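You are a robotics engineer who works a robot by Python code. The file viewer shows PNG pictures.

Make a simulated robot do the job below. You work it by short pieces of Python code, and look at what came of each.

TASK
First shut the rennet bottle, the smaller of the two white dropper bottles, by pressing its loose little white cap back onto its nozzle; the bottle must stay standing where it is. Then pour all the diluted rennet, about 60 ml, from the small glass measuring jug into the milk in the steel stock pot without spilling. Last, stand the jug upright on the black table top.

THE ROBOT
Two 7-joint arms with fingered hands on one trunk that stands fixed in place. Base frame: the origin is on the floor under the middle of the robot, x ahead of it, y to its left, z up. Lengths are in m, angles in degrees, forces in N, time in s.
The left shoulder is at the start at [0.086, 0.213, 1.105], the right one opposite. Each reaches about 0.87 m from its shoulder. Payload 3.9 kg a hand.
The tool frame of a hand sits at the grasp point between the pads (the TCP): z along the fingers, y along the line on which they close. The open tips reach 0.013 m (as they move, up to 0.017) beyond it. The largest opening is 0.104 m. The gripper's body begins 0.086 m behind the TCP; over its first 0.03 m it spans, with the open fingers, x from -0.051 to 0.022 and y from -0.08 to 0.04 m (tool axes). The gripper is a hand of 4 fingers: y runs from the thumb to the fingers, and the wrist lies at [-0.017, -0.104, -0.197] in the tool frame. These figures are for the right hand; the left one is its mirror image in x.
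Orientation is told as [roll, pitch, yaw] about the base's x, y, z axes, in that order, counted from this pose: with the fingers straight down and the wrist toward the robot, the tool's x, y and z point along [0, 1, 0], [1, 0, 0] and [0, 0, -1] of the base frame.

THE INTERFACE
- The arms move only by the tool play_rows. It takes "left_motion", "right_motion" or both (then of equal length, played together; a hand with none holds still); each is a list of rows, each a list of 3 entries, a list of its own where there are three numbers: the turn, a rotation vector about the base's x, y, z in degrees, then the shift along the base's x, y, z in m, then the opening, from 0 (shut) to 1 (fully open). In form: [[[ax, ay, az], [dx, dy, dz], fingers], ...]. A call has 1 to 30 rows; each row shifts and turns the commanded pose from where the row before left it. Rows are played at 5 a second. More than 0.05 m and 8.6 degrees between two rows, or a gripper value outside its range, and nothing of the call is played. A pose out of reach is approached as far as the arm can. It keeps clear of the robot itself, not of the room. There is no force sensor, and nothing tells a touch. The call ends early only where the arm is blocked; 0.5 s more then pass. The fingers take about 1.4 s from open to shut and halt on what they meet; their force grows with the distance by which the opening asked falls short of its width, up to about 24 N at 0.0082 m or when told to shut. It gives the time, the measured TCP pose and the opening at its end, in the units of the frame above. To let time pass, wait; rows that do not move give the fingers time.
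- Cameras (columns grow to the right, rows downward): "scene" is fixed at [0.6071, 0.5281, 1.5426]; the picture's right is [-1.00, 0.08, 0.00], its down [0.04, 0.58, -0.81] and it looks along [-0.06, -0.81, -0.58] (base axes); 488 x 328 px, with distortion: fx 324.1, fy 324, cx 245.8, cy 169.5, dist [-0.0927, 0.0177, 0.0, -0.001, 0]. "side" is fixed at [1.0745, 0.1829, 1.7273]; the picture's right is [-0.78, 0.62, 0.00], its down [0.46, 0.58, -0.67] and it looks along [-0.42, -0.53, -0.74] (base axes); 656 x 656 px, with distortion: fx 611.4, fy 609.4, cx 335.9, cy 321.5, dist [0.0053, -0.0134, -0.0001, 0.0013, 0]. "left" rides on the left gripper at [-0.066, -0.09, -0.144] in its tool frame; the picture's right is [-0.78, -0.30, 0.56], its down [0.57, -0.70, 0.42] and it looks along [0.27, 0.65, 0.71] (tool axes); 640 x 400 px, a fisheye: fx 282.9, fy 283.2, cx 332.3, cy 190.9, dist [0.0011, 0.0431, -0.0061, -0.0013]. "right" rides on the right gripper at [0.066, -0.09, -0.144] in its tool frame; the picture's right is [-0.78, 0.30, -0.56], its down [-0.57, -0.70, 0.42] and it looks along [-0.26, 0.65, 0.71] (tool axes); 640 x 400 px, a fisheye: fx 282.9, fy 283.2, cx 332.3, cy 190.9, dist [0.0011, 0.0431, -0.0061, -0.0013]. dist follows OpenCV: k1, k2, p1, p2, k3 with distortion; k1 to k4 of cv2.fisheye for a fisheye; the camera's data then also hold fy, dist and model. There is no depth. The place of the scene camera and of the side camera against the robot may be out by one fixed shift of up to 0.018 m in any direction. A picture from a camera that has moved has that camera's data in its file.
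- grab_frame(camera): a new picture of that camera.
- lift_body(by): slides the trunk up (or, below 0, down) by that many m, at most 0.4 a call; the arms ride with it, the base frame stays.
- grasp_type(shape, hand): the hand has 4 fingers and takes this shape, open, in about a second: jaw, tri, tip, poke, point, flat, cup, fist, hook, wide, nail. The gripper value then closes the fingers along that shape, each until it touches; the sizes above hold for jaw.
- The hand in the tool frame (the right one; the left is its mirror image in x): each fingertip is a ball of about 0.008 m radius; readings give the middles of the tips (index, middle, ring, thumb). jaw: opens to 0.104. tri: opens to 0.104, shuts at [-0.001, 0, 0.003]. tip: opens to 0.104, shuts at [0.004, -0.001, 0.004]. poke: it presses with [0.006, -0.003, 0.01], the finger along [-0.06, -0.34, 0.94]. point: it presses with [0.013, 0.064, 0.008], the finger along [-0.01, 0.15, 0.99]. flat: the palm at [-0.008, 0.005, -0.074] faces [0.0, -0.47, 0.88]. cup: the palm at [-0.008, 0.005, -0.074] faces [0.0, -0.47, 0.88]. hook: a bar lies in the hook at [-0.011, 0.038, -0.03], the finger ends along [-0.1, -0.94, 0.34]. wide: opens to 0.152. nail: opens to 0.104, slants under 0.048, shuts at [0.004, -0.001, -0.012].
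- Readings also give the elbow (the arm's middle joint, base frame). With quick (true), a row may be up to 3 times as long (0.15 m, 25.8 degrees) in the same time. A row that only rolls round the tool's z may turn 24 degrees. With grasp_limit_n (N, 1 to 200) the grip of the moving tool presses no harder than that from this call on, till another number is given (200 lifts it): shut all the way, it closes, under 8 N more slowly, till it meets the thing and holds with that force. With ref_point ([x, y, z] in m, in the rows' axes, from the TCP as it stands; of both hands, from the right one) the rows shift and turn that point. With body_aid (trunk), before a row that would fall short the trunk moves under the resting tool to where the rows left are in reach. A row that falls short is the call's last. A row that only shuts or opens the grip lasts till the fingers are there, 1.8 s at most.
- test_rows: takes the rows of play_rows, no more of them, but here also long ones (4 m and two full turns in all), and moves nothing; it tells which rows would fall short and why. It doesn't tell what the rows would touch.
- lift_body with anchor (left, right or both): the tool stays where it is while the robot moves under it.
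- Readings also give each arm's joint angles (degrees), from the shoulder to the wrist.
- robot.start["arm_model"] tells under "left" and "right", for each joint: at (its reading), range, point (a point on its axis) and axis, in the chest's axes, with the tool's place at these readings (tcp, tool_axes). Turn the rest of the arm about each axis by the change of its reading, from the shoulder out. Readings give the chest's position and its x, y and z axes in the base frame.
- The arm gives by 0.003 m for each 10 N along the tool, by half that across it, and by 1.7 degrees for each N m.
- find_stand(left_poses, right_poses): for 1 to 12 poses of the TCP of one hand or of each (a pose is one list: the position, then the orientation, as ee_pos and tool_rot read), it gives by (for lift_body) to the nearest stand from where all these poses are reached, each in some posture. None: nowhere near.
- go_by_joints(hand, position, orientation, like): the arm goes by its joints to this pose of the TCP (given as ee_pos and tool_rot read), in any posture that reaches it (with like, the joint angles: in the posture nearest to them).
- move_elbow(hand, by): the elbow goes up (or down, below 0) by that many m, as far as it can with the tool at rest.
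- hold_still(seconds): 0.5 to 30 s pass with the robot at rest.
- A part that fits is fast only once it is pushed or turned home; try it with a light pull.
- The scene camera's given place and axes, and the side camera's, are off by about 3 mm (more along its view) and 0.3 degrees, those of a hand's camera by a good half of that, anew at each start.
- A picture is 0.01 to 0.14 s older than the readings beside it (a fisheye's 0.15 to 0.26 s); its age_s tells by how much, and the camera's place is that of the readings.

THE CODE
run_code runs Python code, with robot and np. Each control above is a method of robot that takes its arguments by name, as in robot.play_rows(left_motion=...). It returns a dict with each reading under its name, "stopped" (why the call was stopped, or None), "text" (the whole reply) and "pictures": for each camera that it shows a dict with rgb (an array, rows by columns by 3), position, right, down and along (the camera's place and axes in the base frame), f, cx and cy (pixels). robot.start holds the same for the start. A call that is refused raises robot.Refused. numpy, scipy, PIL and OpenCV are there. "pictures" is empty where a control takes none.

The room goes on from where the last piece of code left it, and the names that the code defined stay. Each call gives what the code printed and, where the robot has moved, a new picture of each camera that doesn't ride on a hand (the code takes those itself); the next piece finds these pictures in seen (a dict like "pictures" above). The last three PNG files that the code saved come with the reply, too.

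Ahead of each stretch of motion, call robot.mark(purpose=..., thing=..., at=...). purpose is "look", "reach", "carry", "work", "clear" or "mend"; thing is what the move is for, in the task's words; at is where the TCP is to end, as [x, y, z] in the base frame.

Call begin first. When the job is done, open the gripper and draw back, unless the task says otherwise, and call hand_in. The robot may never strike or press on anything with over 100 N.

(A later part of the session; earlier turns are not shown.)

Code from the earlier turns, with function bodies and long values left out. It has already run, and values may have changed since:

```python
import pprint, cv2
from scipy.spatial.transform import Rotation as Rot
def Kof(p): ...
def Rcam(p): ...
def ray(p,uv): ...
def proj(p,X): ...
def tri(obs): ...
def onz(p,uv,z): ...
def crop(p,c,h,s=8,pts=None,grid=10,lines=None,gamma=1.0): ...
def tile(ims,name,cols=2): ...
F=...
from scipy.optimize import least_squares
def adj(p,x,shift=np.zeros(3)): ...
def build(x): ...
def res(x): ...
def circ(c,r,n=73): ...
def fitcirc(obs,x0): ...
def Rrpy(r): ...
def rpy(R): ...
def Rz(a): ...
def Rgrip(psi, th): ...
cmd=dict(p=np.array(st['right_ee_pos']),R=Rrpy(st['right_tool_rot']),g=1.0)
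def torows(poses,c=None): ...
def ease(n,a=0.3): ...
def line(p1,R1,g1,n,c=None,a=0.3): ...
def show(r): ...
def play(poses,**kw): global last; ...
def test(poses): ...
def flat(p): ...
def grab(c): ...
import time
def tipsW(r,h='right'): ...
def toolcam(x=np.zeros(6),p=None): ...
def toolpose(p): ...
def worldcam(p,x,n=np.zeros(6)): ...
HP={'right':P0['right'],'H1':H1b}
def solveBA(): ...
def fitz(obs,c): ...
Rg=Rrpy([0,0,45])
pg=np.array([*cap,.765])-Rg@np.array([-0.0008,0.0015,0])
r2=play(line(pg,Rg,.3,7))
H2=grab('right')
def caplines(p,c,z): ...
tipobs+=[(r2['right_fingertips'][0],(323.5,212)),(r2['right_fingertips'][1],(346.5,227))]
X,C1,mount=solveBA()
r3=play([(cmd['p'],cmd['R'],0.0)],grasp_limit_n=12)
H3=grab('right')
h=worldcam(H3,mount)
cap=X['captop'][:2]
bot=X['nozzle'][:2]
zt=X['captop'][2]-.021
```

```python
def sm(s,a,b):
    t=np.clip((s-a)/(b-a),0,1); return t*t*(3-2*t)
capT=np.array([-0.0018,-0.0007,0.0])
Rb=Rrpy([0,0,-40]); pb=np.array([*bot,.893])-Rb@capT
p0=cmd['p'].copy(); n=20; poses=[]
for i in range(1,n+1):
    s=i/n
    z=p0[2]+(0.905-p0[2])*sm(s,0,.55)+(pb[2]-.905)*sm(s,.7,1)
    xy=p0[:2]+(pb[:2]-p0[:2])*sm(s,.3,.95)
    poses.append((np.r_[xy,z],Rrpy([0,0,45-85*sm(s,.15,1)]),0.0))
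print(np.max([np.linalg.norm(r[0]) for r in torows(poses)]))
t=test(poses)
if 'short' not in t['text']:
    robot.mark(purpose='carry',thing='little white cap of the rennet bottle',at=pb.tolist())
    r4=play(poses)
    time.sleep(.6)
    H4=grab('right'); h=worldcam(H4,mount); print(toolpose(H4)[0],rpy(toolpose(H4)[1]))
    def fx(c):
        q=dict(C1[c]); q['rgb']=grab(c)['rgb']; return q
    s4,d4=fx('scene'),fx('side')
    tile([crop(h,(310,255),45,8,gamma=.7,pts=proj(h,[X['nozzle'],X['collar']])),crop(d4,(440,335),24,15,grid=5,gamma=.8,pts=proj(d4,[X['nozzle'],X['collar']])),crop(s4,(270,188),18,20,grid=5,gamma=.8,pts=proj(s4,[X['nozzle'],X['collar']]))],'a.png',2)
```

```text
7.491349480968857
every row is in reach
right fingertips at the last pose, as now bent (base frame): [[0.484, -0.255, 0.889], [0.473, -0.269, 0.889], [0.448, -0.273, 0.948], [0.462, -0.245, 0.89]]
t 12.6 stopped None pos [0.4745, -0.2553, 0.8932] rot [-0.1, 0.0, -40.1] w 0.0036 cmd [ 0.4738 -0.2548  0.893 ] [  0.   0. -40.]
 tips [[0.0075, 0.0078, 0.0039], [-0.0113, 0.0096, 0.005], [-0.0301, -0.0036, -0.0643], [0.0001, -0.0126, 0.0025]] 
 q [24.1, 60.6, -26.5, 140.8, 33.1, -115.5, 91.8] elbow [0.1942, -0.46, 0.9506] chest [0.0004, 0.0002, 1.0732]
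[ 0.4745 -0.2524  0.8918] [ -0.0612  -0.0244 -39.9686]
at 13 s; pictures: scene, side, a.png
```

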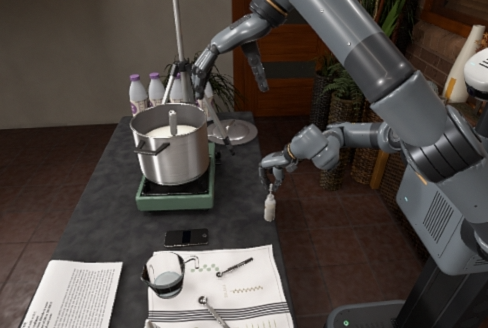

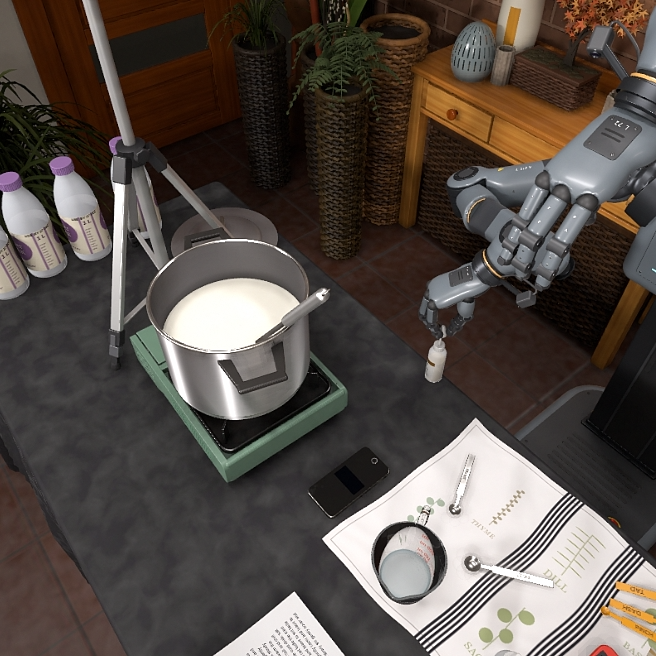

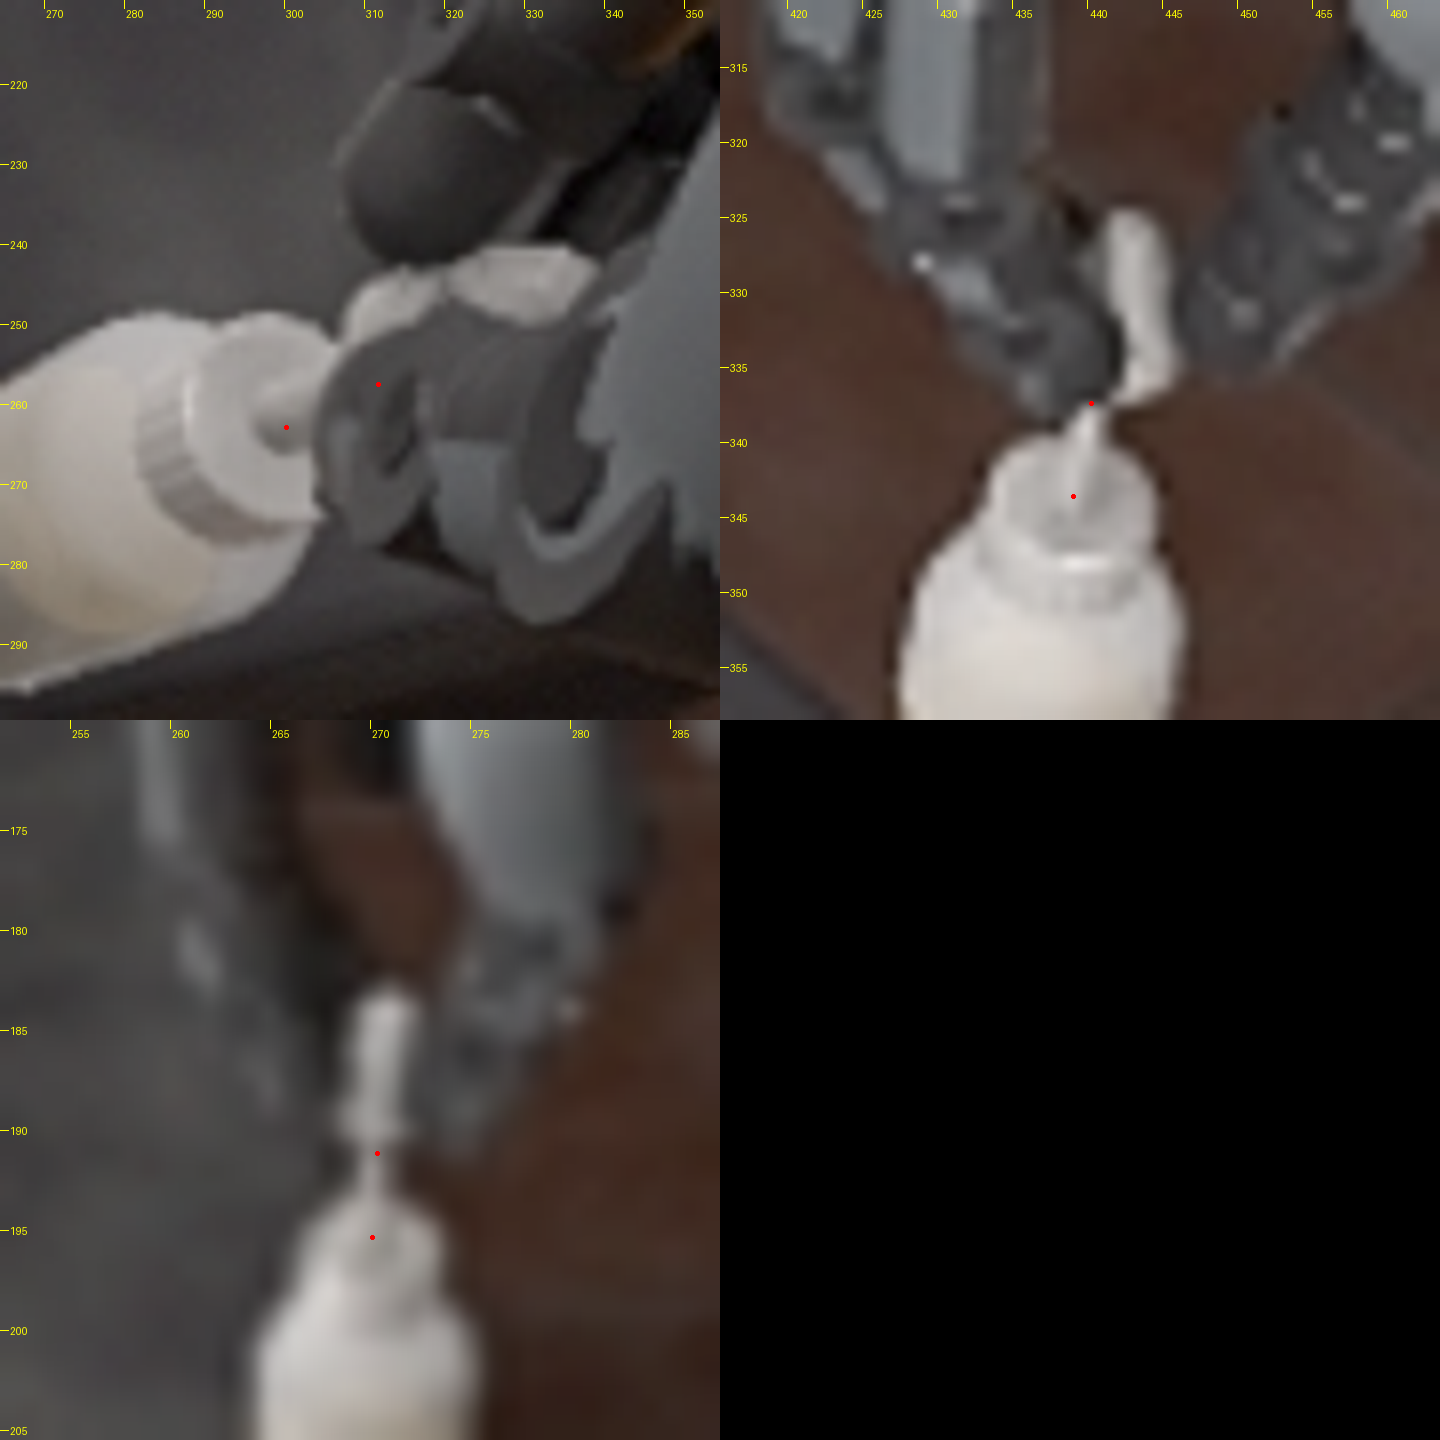

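```python
def avg(c,n=10):
    ps=[grab(c) for i in range(n)]; q=dict(ps[-1]); q['rgb']=np.mean([p['rgb'] for p in ps],0).round().astype(np.uint8); return q
def fx(c,n=10):
    q=dict(C1[c]); q['rgb']=avg(c,n)['rgb']; return q
H4=avg('right'); h4=worldcam(H4,mount); s4,d4=fx('scene'),fx('side'); l4=fx('left',3)
h2=worldcam(H2,mount)
prof=[(0,.008),(.006,.0078),(.012,.0068),(.017,.0052),(.021,.0036)]
def capcurves(p,base,ax=(0,0,1)):
    ax=np.array(ax,float);ax/=np.linalg.norm(ax);u=np.cross(ax,[0,1,0]);u/=np.linalg.norm(u);v=np.cross(ax,u);t=np.linspace(0,2*np.pi,40)
    cs=[proj(p,np.array(base)+hh*ax+rr*(np.outer(np.cos(t),u)+np.outer(np.sin(t),v))) for hh,rr in prof]
    hull=cv2.convexHull(np.concatenate(cs).astype(np.float32)).reshape(-1,2)
    return [np.r_[hull,hull[:1]],cs[-1]]
tile([crop(h2,(323,250),22,16,grid=5,gamma=.6,lines=capcurves(h2,[*cap,zt])),crop(h4,(320,250),22,16,grid=5,gamma=.7),crop(d4,(441,334),14,25,grid=2,gamma=.8),crop(s4,(270,189),10,35,grid=2,gamma=.8)],'a.png',2)
```

```text
at 13 s; pictures: a.png
```

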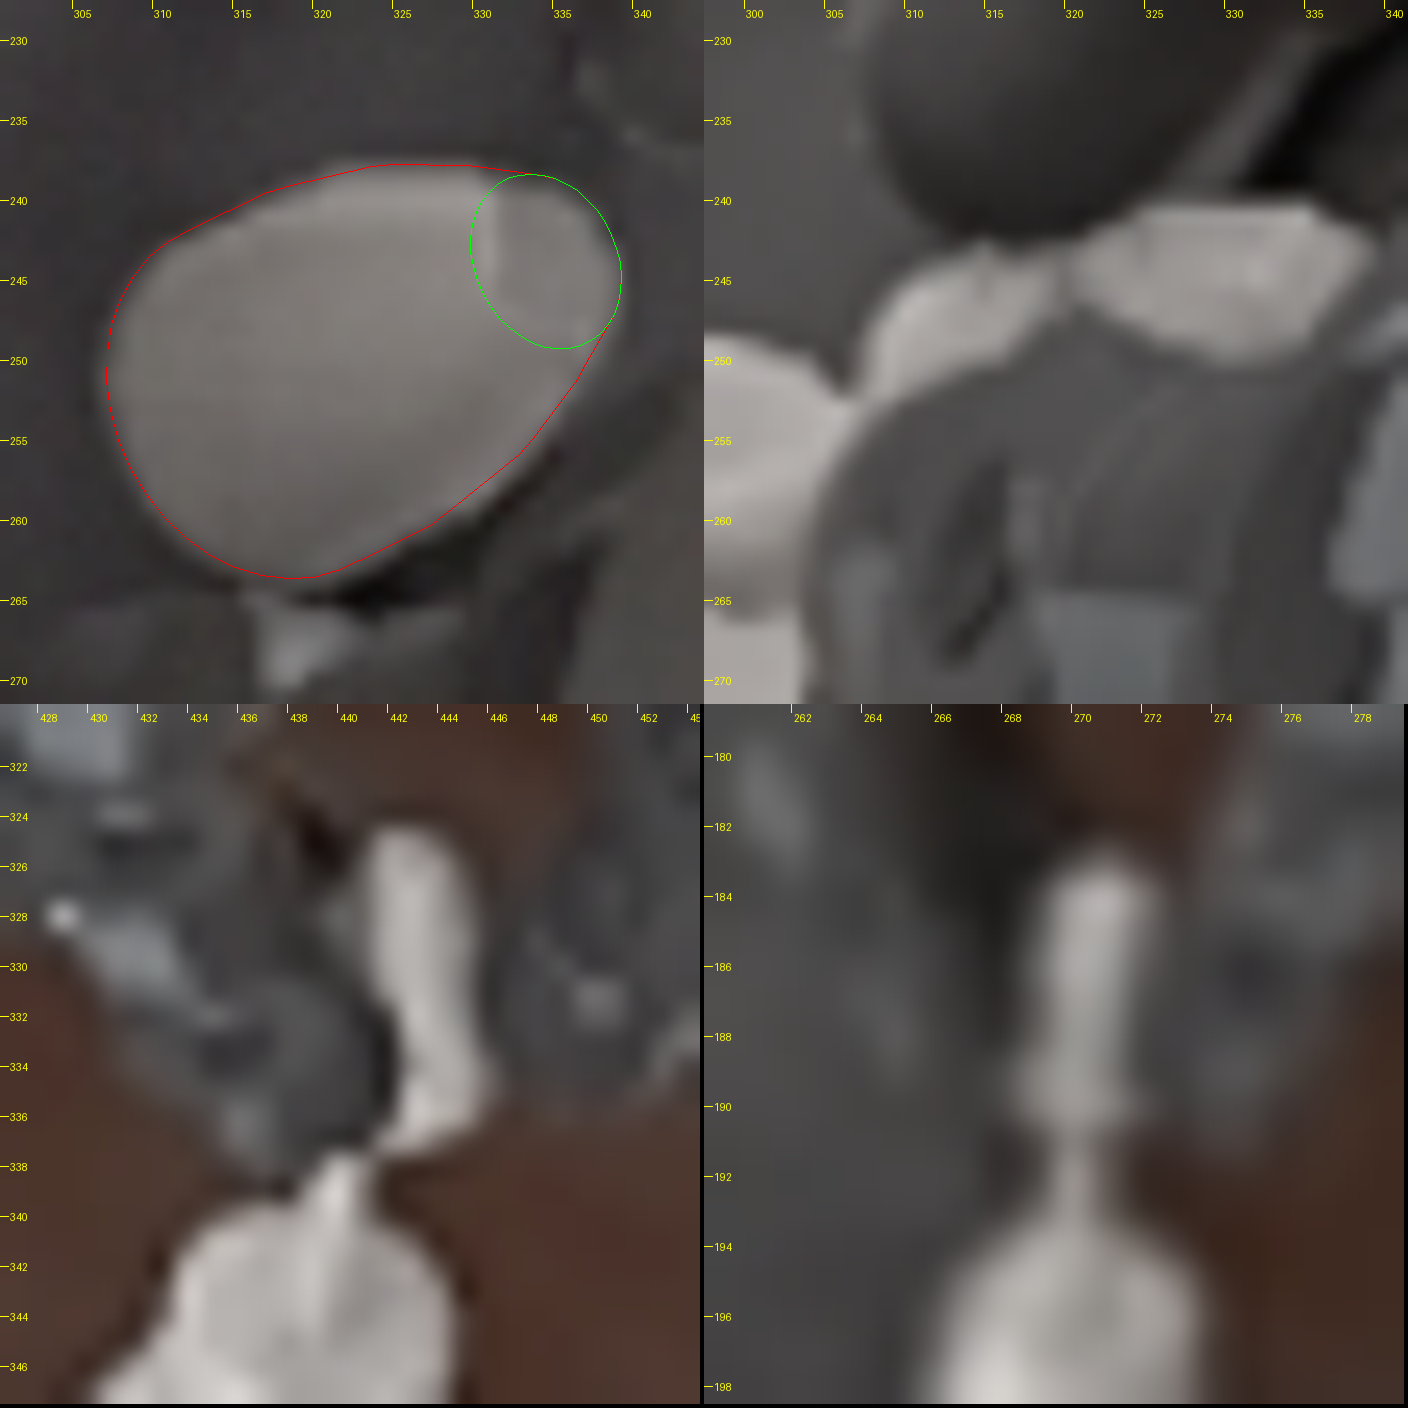

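```python
def shiftcam(p,duv):
    q=dict(p);q['cx']=p['cx']+duv[0];q['cy']=p['cy']+duv[1];return q
def sd_hull(hull,u): return cv2.pointPolygonTest(hull.astype(np.float32).reshape(-1,1,2),(float(u[0]),float(u[1])),True)
edge=[(287.3,261),(289.3,253.5),(298,248.4),(304,250.5),(293,271),(302,274.5)]
f=lambda d:[sd_hull(proj(h4,circ(X['collar'],.0104))+d,u) for u in edge]
s=least_squares(f,[.1,.1],diff_step=None,x_scale=1,jac=lambda d:np.array([(np.array(f(d+e))-np.array(f(d-e)))/.2 for e in np.eye(2)*.1]).T); print(s.x,s.fun)
h4s=shiftcam(h4,s.x)
def fitcap(E,b0):
    def f(x):
        r=[]
        for p,us,sg in E:
            hl=capcurves(p,x[:3]/1000,(x[3]/57.3,x[4]/57.3,1))[0]
            r+=[sd_hull(hl,u)/sg for u in us]
        return np.r_[r,x[3:]/10]
    J=lambda x:np.array([(f(x+e)-f(x-e))/.2 for e in np.eye(5)*.1]).T
    s=least_squares(f,np.r_[np.array(b0)*1000,0,0],jac=J)
    print('cap base',s.x[:3]/1000,'tilt to x,y',s.x[3:],'sd',np.sqrt(np.diag(np.linalg.inv(s.jac.T@s.jac))),'cost',s.cost); return s.x[:3]/1000,np.array([s.x[3]/57.3,s.x[4]/57.3,1])
E=[(h4s,[(307.5,251.5),(308.5,248),(310.5,245),(313,243.5),(325,240.3),(330,240.2),(335,240.2),(339,242.5)],.6),(d4,[(442.5,324.4),(444.5,325.5),(445.6,329),(446.2,334.5),(445,336.6),(443,337.6),(439.3,328)],.4),(s4,[(270.8,182.7),(268.2,189.3),(272.2,189.5),(270.2,191),(268.7,185)],.4)]
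cb,ca=fitcap(E,[*bot,.878]); print('offset',cb-X['nozzle'])
def both(p,cb,ca): return capcurves(p,cb,ca)+[proj(p,circ(X['collar'],.0104)),proj(p,[X['collar'],X['collar']+[0,0,.06]])]
tile([crop(h4s,(310,255),32,11,grid=5,gamma=.7,lines=both(h4s,cb,ca)),crop(d4,(441,336),14,25,grid=2,gamma=.8,lines=both(d4,cb,ca)),crop(s4,(270,190),10,35,grid=2,gamma=.8,lines=both(s4,cb,ca))],'a.png',2)
```

```text
[-0.6224 -1.586 ] [-0.251   0.1553 -0.0179  0.2741  0.384   0.0324]
cap base [ 0.4711 -0.2547  0.8756] tilt to x,y [-0.377 -4.801] sd [0.3078 0.4601 0.514  1.5289 2.7248] cost 5.512879113764224
offset [-0.001   0.001   0.0093]
at 13 s; pictures: a.png
```

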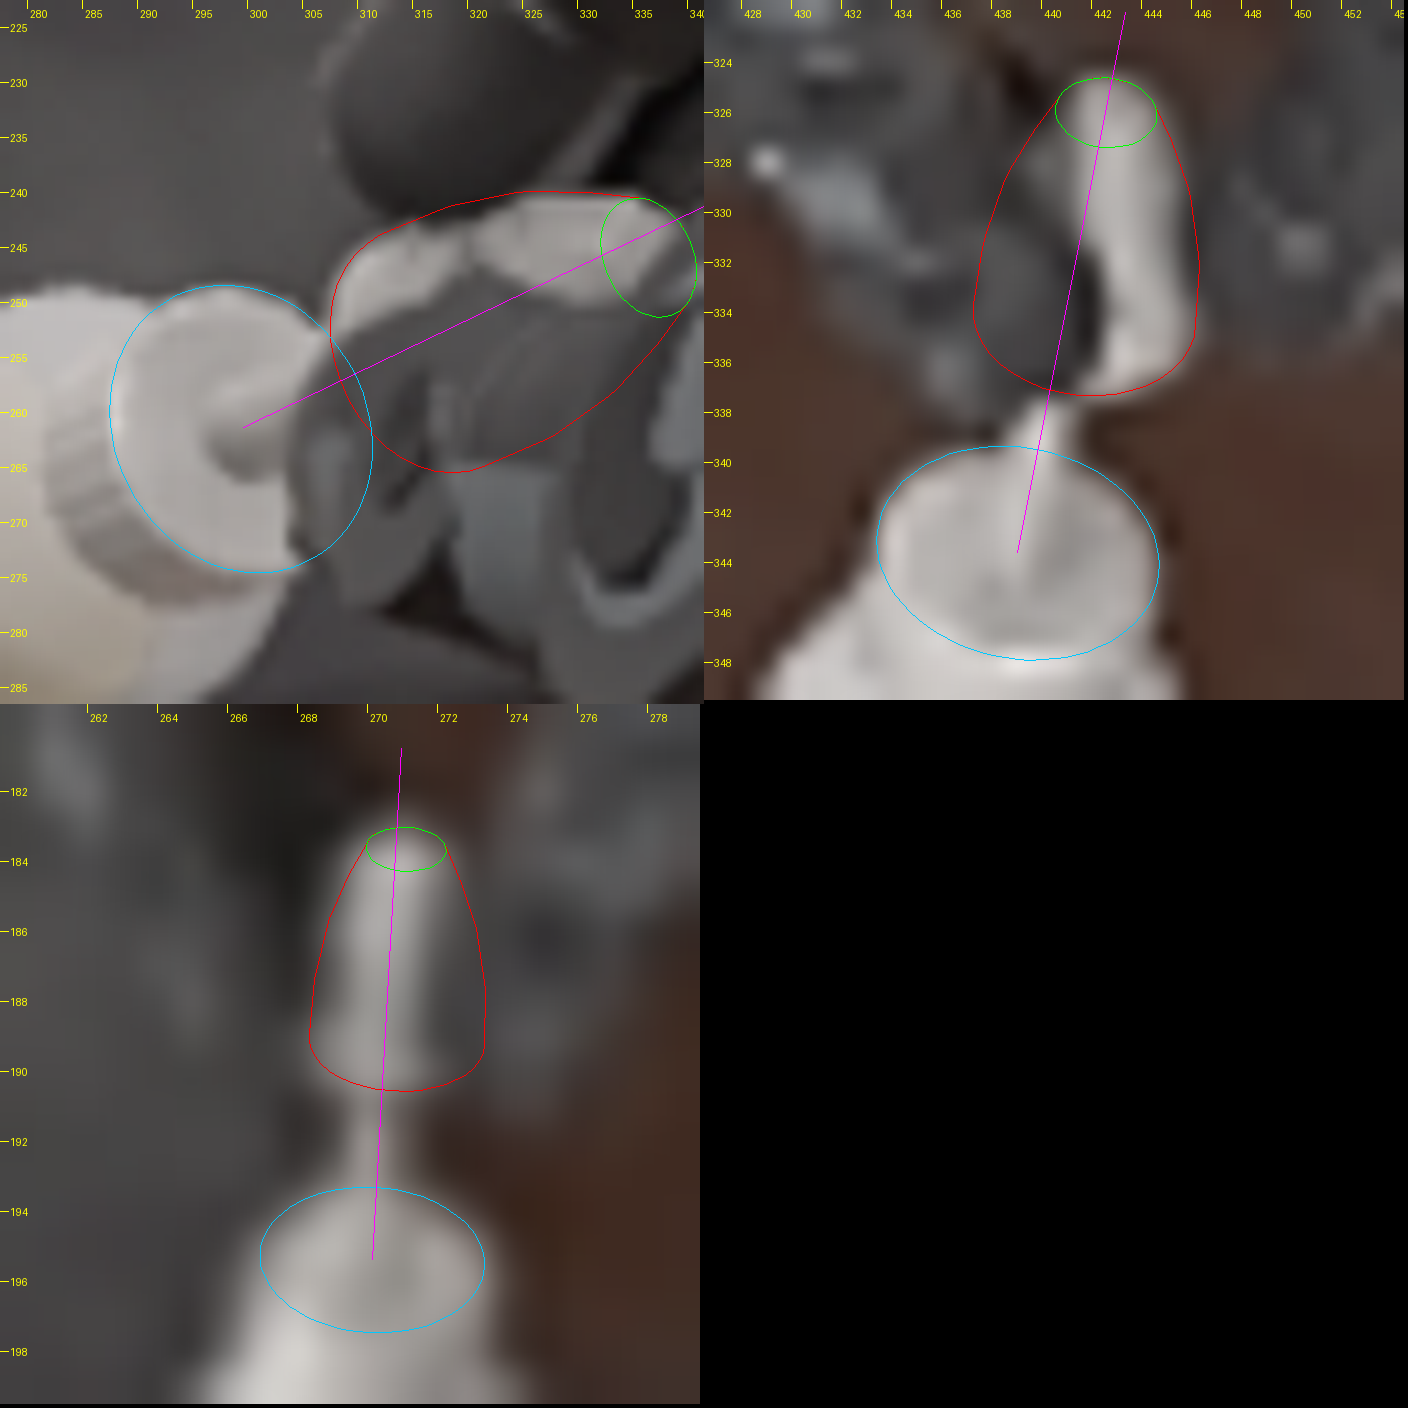

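```python
Rd=Rz(8)@Rot.from_euler('x',-3.5,degrees=True).as_matrix()
cb2=np.array([*bot,X['nozzle'][2]-.002])
p1=cb2+Rd@(cmd['p']-cb); R1=Rd@cmd['R']; poses=[]
for s in ease(6):
    Rs=Rot.from_rotvec(Rot.from_matrix(Rd).as_rotvec()*min(1,s*1.3)).as_matrix()
    c=cb+(cb2-cb)*np.array([min(1,s*1.5),min(1,s*1.5),s])
    poses.append((c+Rs@(cmd['p']-cb),Rs@cmd['R'],0.))
t=test(poses)
if 'short' not in t['text']:
    robot.mark(purpose='carry',thing='little white cap of the rennet bottle',at=p1.tolist())
    r5=play(poses); time.sleep(.6)
    H5=avg('right'); h5=worldcam(H5,mount); s5,d5=fx('scene'),fx('side'); print(toolpose(H5)[0],rpy(toolpose(H5)[1]))
    ca2=Rd@ca
    tile([crop(h5,(315,255),32,11,grid=5,gamma=.7,lines=both(h5,cb2,ca2)),crop(d5,(441,338),14,25,grid=2,gamma=.8,lines=both(d5,cb2,ca2)),crop(s5,(270,192),10,35,grid=2,gamma=.8,lines=both(s5,cb2,ca2)),crop(h5,(315,255),32,11,grid=5,gamma=.7)],'a.png',2)
```

```text
every row is in reach
right fingertips at the last pose, as now bent (base frame): [[0.484, -0.252, 0.878], [0.476, -0.269, 0.878], [0.454, -0.274, 0.947], [0.463, -0.247, 0.878]]
t 14.1 stopped None pos [0.4747, -0.2547, 0.8827] rot [-2.6, -2.5, -32.0] w 0.0036 cmd [ 0.4746 -0.2544  0.8817] [ -2.6825  -2.2489 -31.9473]
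 tips [[0.0075, 0.0078, 0.0039], [-0.0113, 0.0096, 0.005], [-0.0301, -0.0036, -0.0643], [0.0001, -0.0126, 0.0025]] 
 q [21.9, 63.9, -28.6, 142.2, 29.8, -109.0, 85.7] elbow [0.1794, -0.4687, 0.958] chest [0.0004, 0.0, 1.0732]
[ 0.4736 -0.252   0.8814] [ -2.5498  -2.4819 -31.8878]
at 14 s; pictures: scene, side, a.png
```

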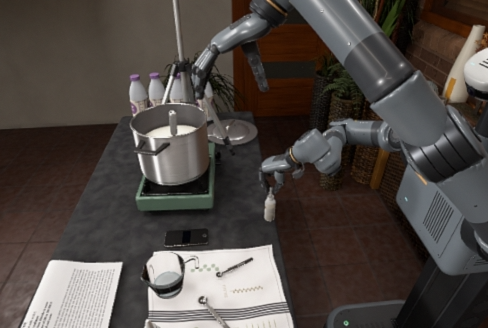

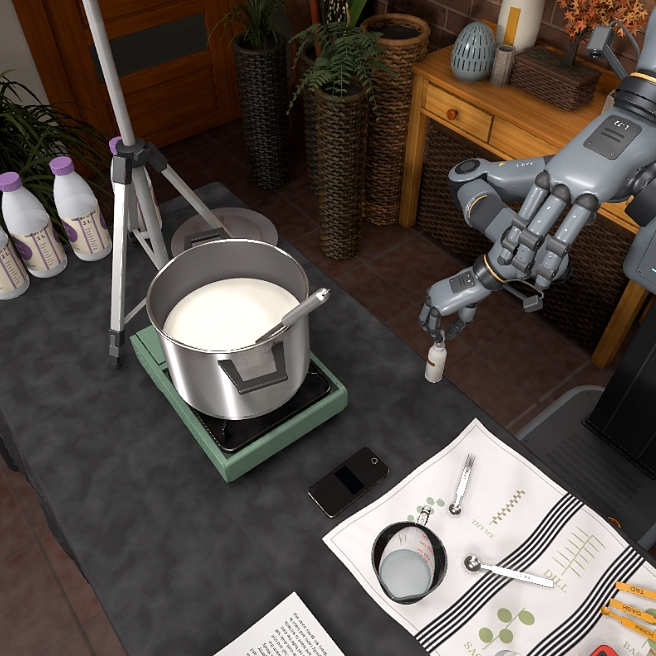

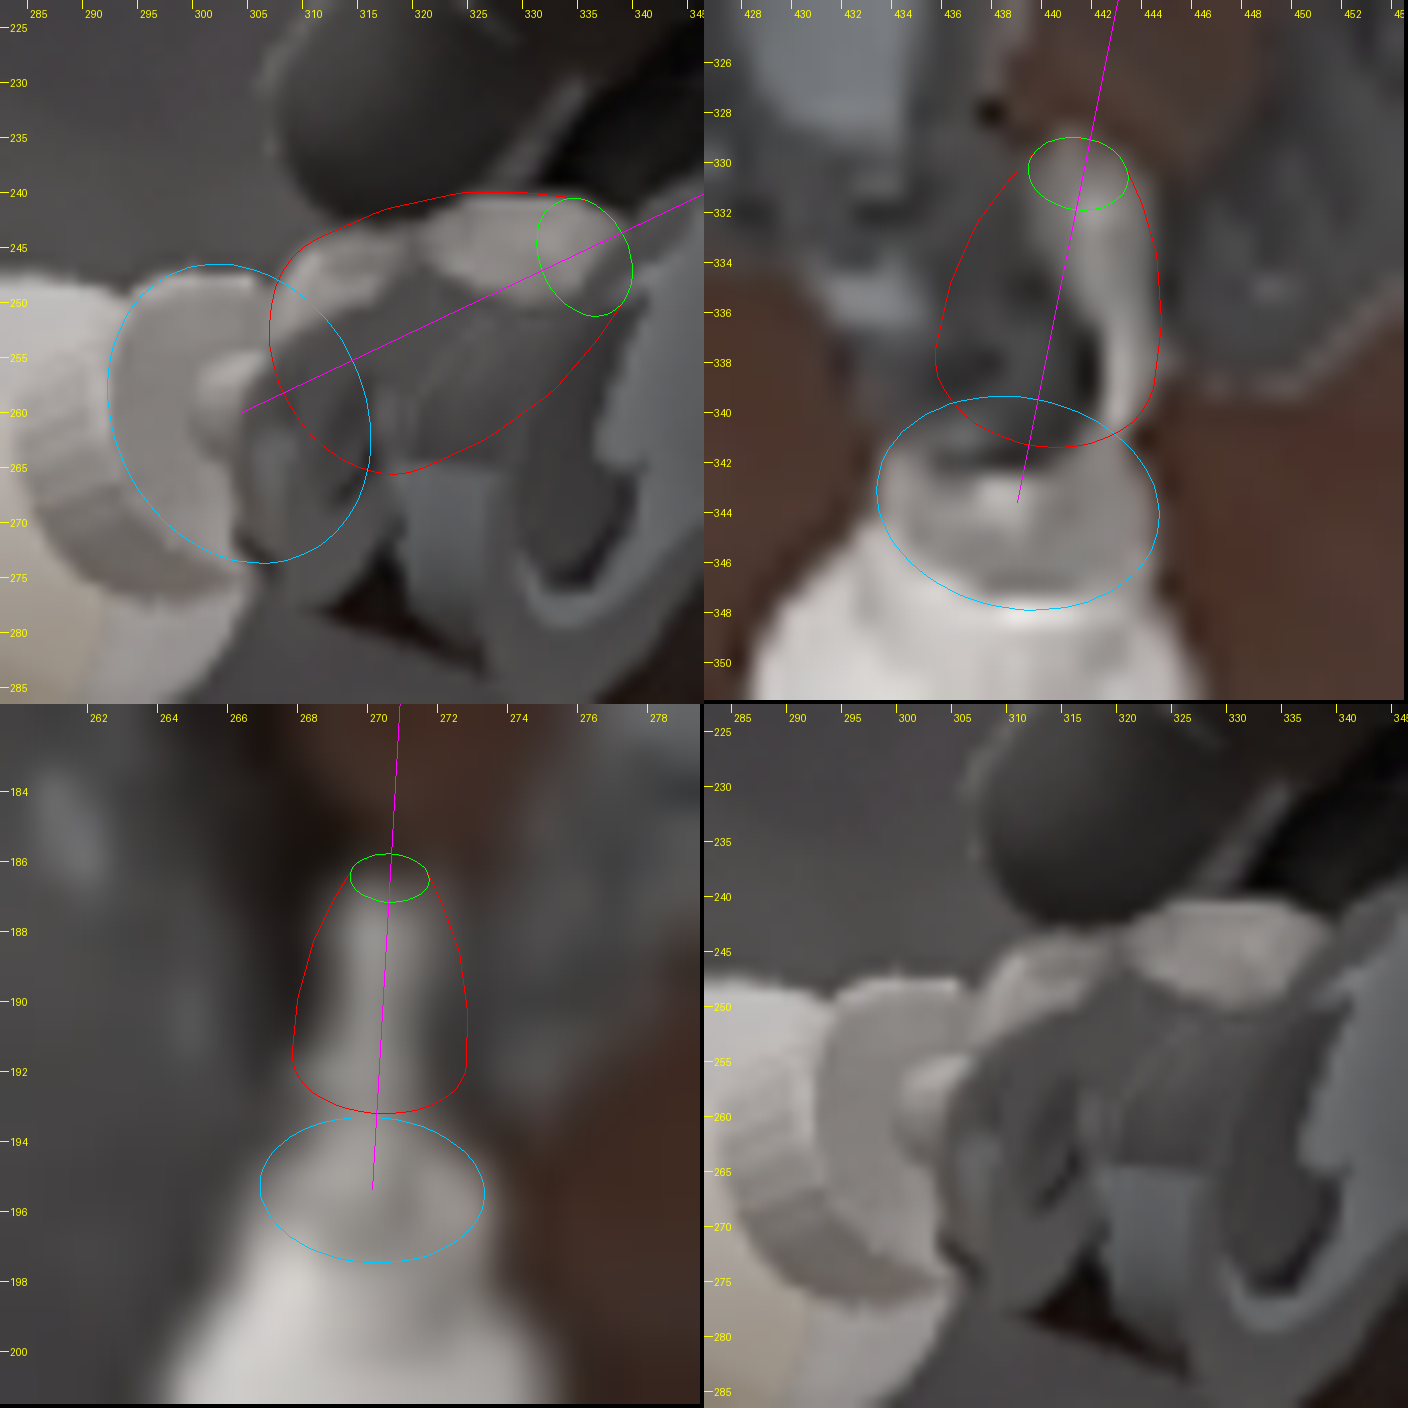

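```python
pA=cmd['p'].copy(); p1=pA+[0,0,-.0165]
robot.mark(purpose='work',thing='little white cap of the rennet bottle',at=p1.tolist())
r6=play(line(p1,cmd['R'],0,8)); time.sleep(.6)
def look(cbx,name='a.png'):
    H=avg('right'); h=worldcam(H,mount); s,d=fx('scene'),fx('side'); print('cam tcp',toolpose(H)[0],rpy(toolpose(H)[1]))
    tile([crop(h,(315,255),32,11,grid=5,gamma=.7,lines=both(h,cbx,ca2)),crop(d,(439,352),35,10,grid=5,gamma=.8,lines=both(d,cbx,ca2)+[proj(d,circ([*bot,.751],.0175))]),crop(s,(270,203),22,16,grid=5,gamma=.8,lines=both(s,cbx,ca2)+[proj(s,circ([*bot,.751],.0175))]),crop(h,(295,255),58,6,grid=10,gamma=.7)],name,2)
    return h,s,d
h6,s6,d6=look(X['collar'])
```

```text
t 16.0 stopped None pos [0.4732, -0.2544, 0.8647] rot [-2.8, -2.5, -32.0] w 0.0049 cmd [ 0.4746 -0.2544  0.8652] [ -2.6825  -2.2489 -31.9473]
 tips [[0.0068, 0.0081, 0.0033], [-0.0113, 0.0096, 0.005], [-0.0301, -0.0036, -0.0643], [0.0001, -0.0126, 0.0025]] 
 q [20.8, 64.6, -30.9, 141.6, 27.9, -106.7, 86.9] elbow [0.1744, -0.4724, 0.96] chest [0.0001, -0.0005, 1.0726]
cam tcp [ 0.4737 -0.2538  0.865 ] [ -2.5663  -2.528  -31.9821]
at 16 s; pictures: scene, side, a.png
```

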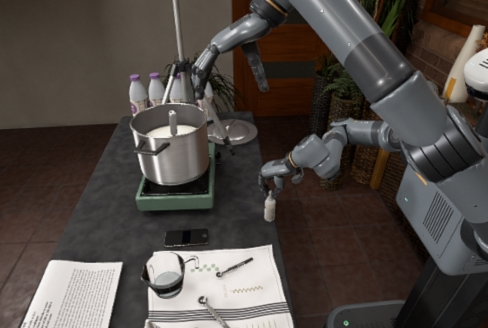

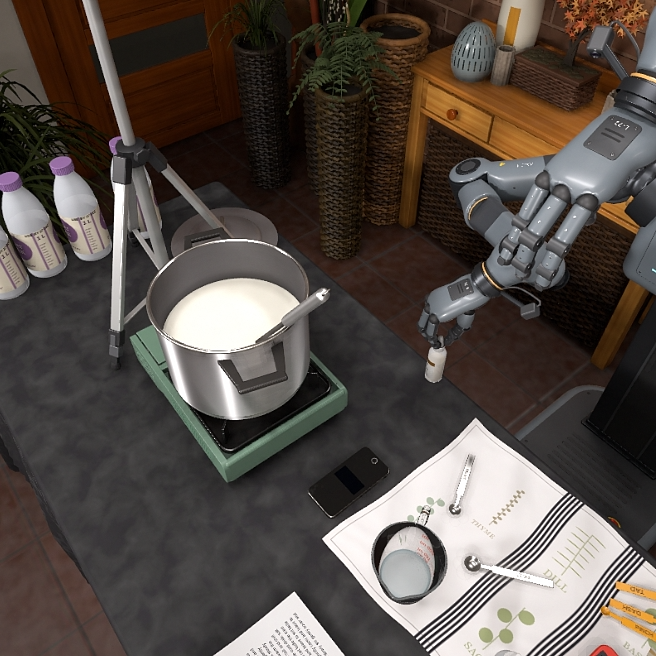

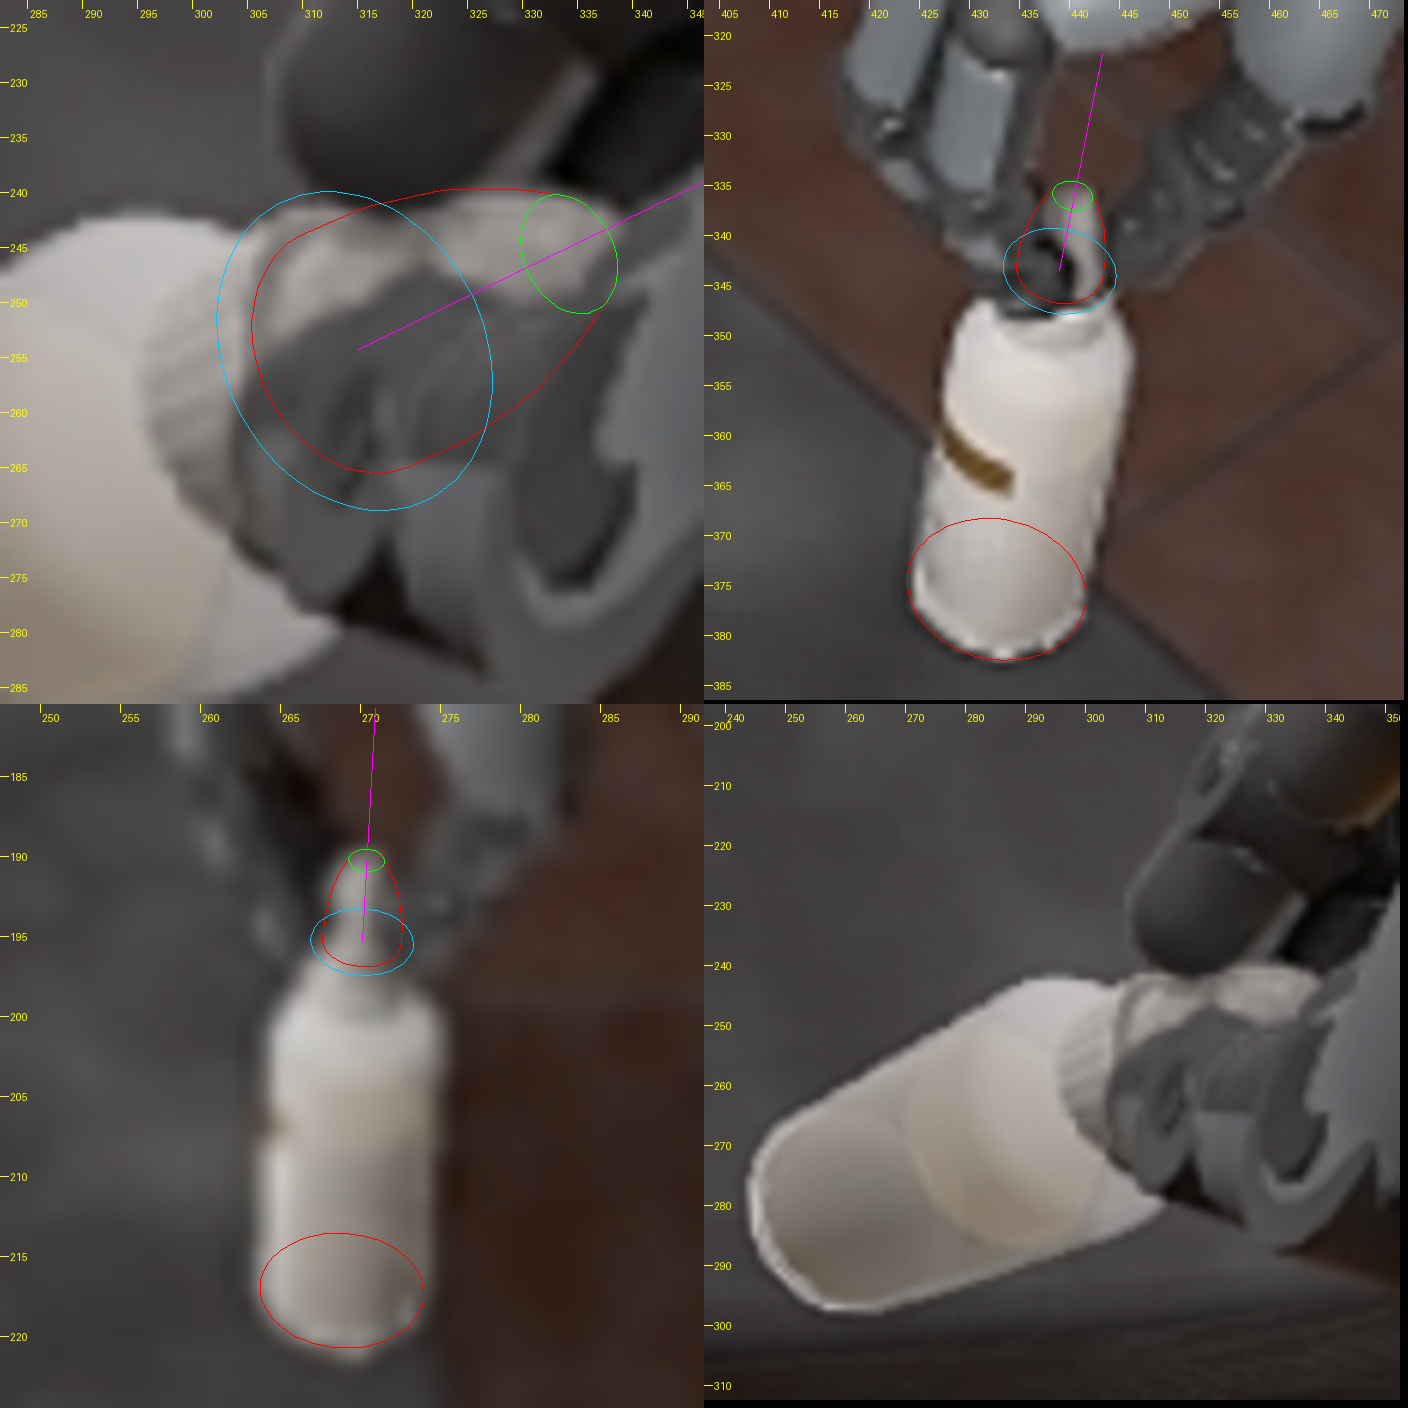

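```python
p1=cmd['p']+[0,0,-.0035]
robot.mark(purpose='work',thing='little white cap of the rennet bottle',at=p1.tolist())
r7=play(line(p1,cmd['R'],0,4)); time.sleep(.6)
h7,s7,d7=look(X['collar'])
```

```text
t 17.1 stopped None pos [0.4747, -0.2552, 0.8639] rot [-2.6, -2.5, -32.0] w 0.0051 cmd [ 0.4746 -0.2544  0.8617] [ -2.6825  -2.2489 -31.9473]
 tips [[0.0065, 0.0059, 0.0028], [-0.0108, 0.0094, 0.0038], [-0.0301, -0.0036, -0.0643], [0.0001, -0.0126, 0.0025]] 
 q [20.7, 64.6, -31.1, 141.5, 27.6, -106.4, 86.9] elbow [0.1714, -0.4686, 0.9591] chest [-0.0002, -0.0003, 1.0727]
cam tcp [ 0.475  -0.2526  0.8634] [ -2.5396  -2.5785 -31.9608]
at 17 s; pictures: scene, side, a.png
```

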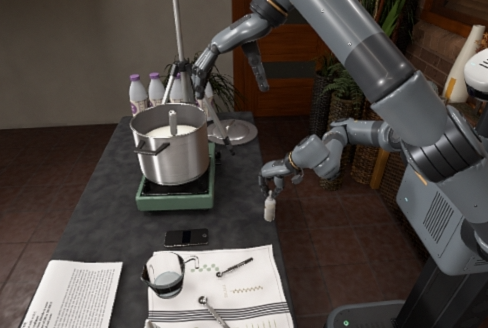

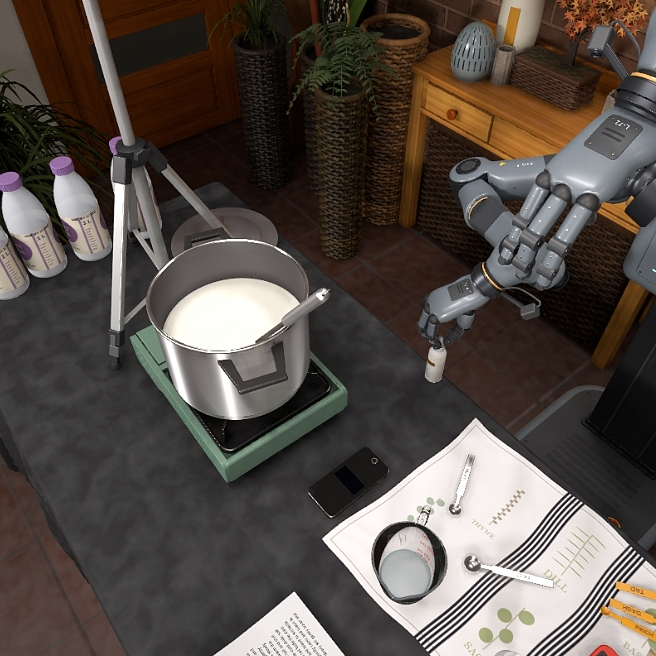

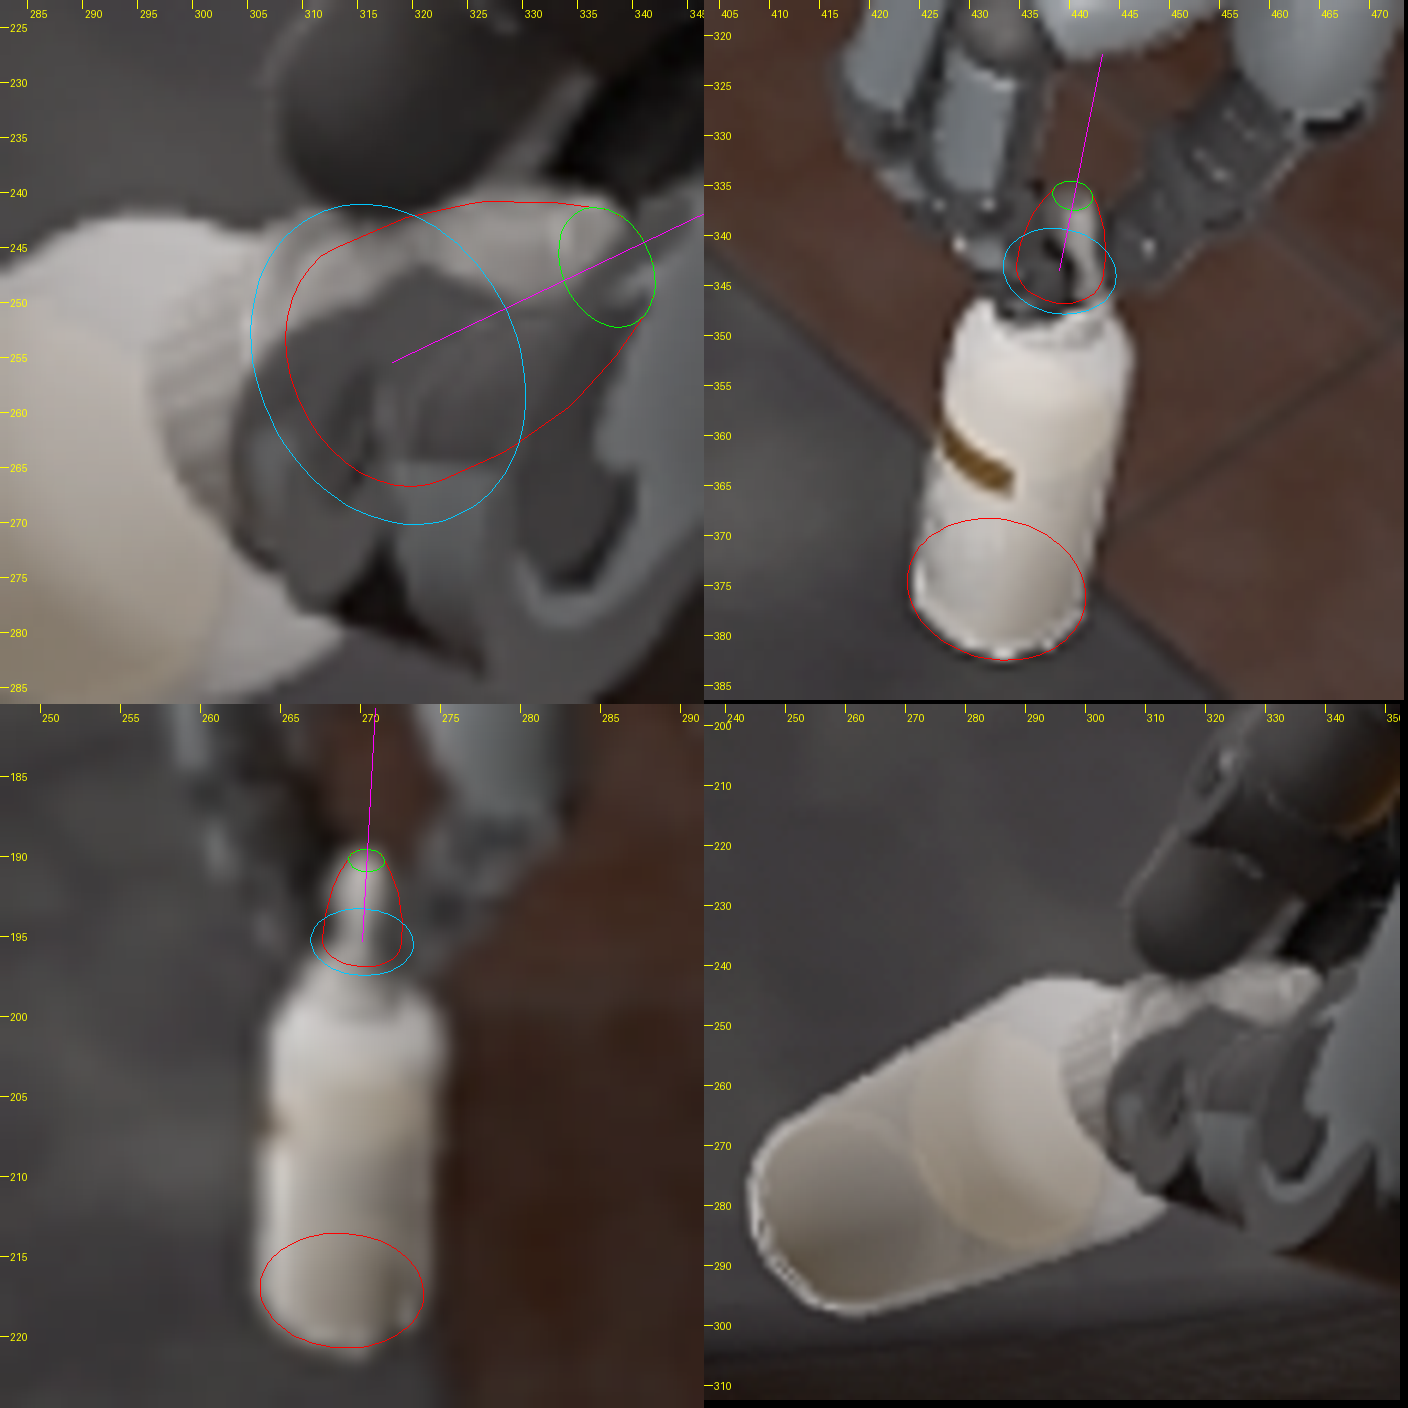

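```python
p1=cmd['p']+[0,0,-.0035]
robot.mark(purpose='work',thing='little white cap of the rennet bottle',at=p1.tolist())
r8=play(line(p1,cmd['R'],0,4)); time.sleep(.6)
h8,s8,d8=look(X['collar'])
tile([crop(h,(318,252),24,10,grid=5,gamma=.7) for h in(h6,h7,h8)]+[crop(d,(440,342),12,20,grid=2,gamma=.7) for d in(d6,d7,d8)],'b.png',3)
```

```text
t 18.2 stopped None pos [0.4753, -0.2549, 0.8637] rot [-2.5, -2.9, -32.0] w 0.0048 cmd [ 0.4746 -0.2544  0.8582] [ -2.6825  -2.2489 -31.9473]
 tips [[0.007, 0.0071, 0.0041], [-0.0108, 0.0094, 0.0038], [-0.0301, -0.0036, -0.0643], [0.0001, -0.0126, 0.0025]] 
 q [20.7, 64.5, -31.4, 141.4, 27.1, -106.2, 87.0] elbow [0.1738, -0.4723, 0.9573] chest [0.0001, 0.0002, 1.0741]
cam tcp [ 0.4756 -0.2529  0.864 ] [ -2.4542  -2.9544 -31.9672]
at 18 s; pictures: scene, side, a.png, b.png
```

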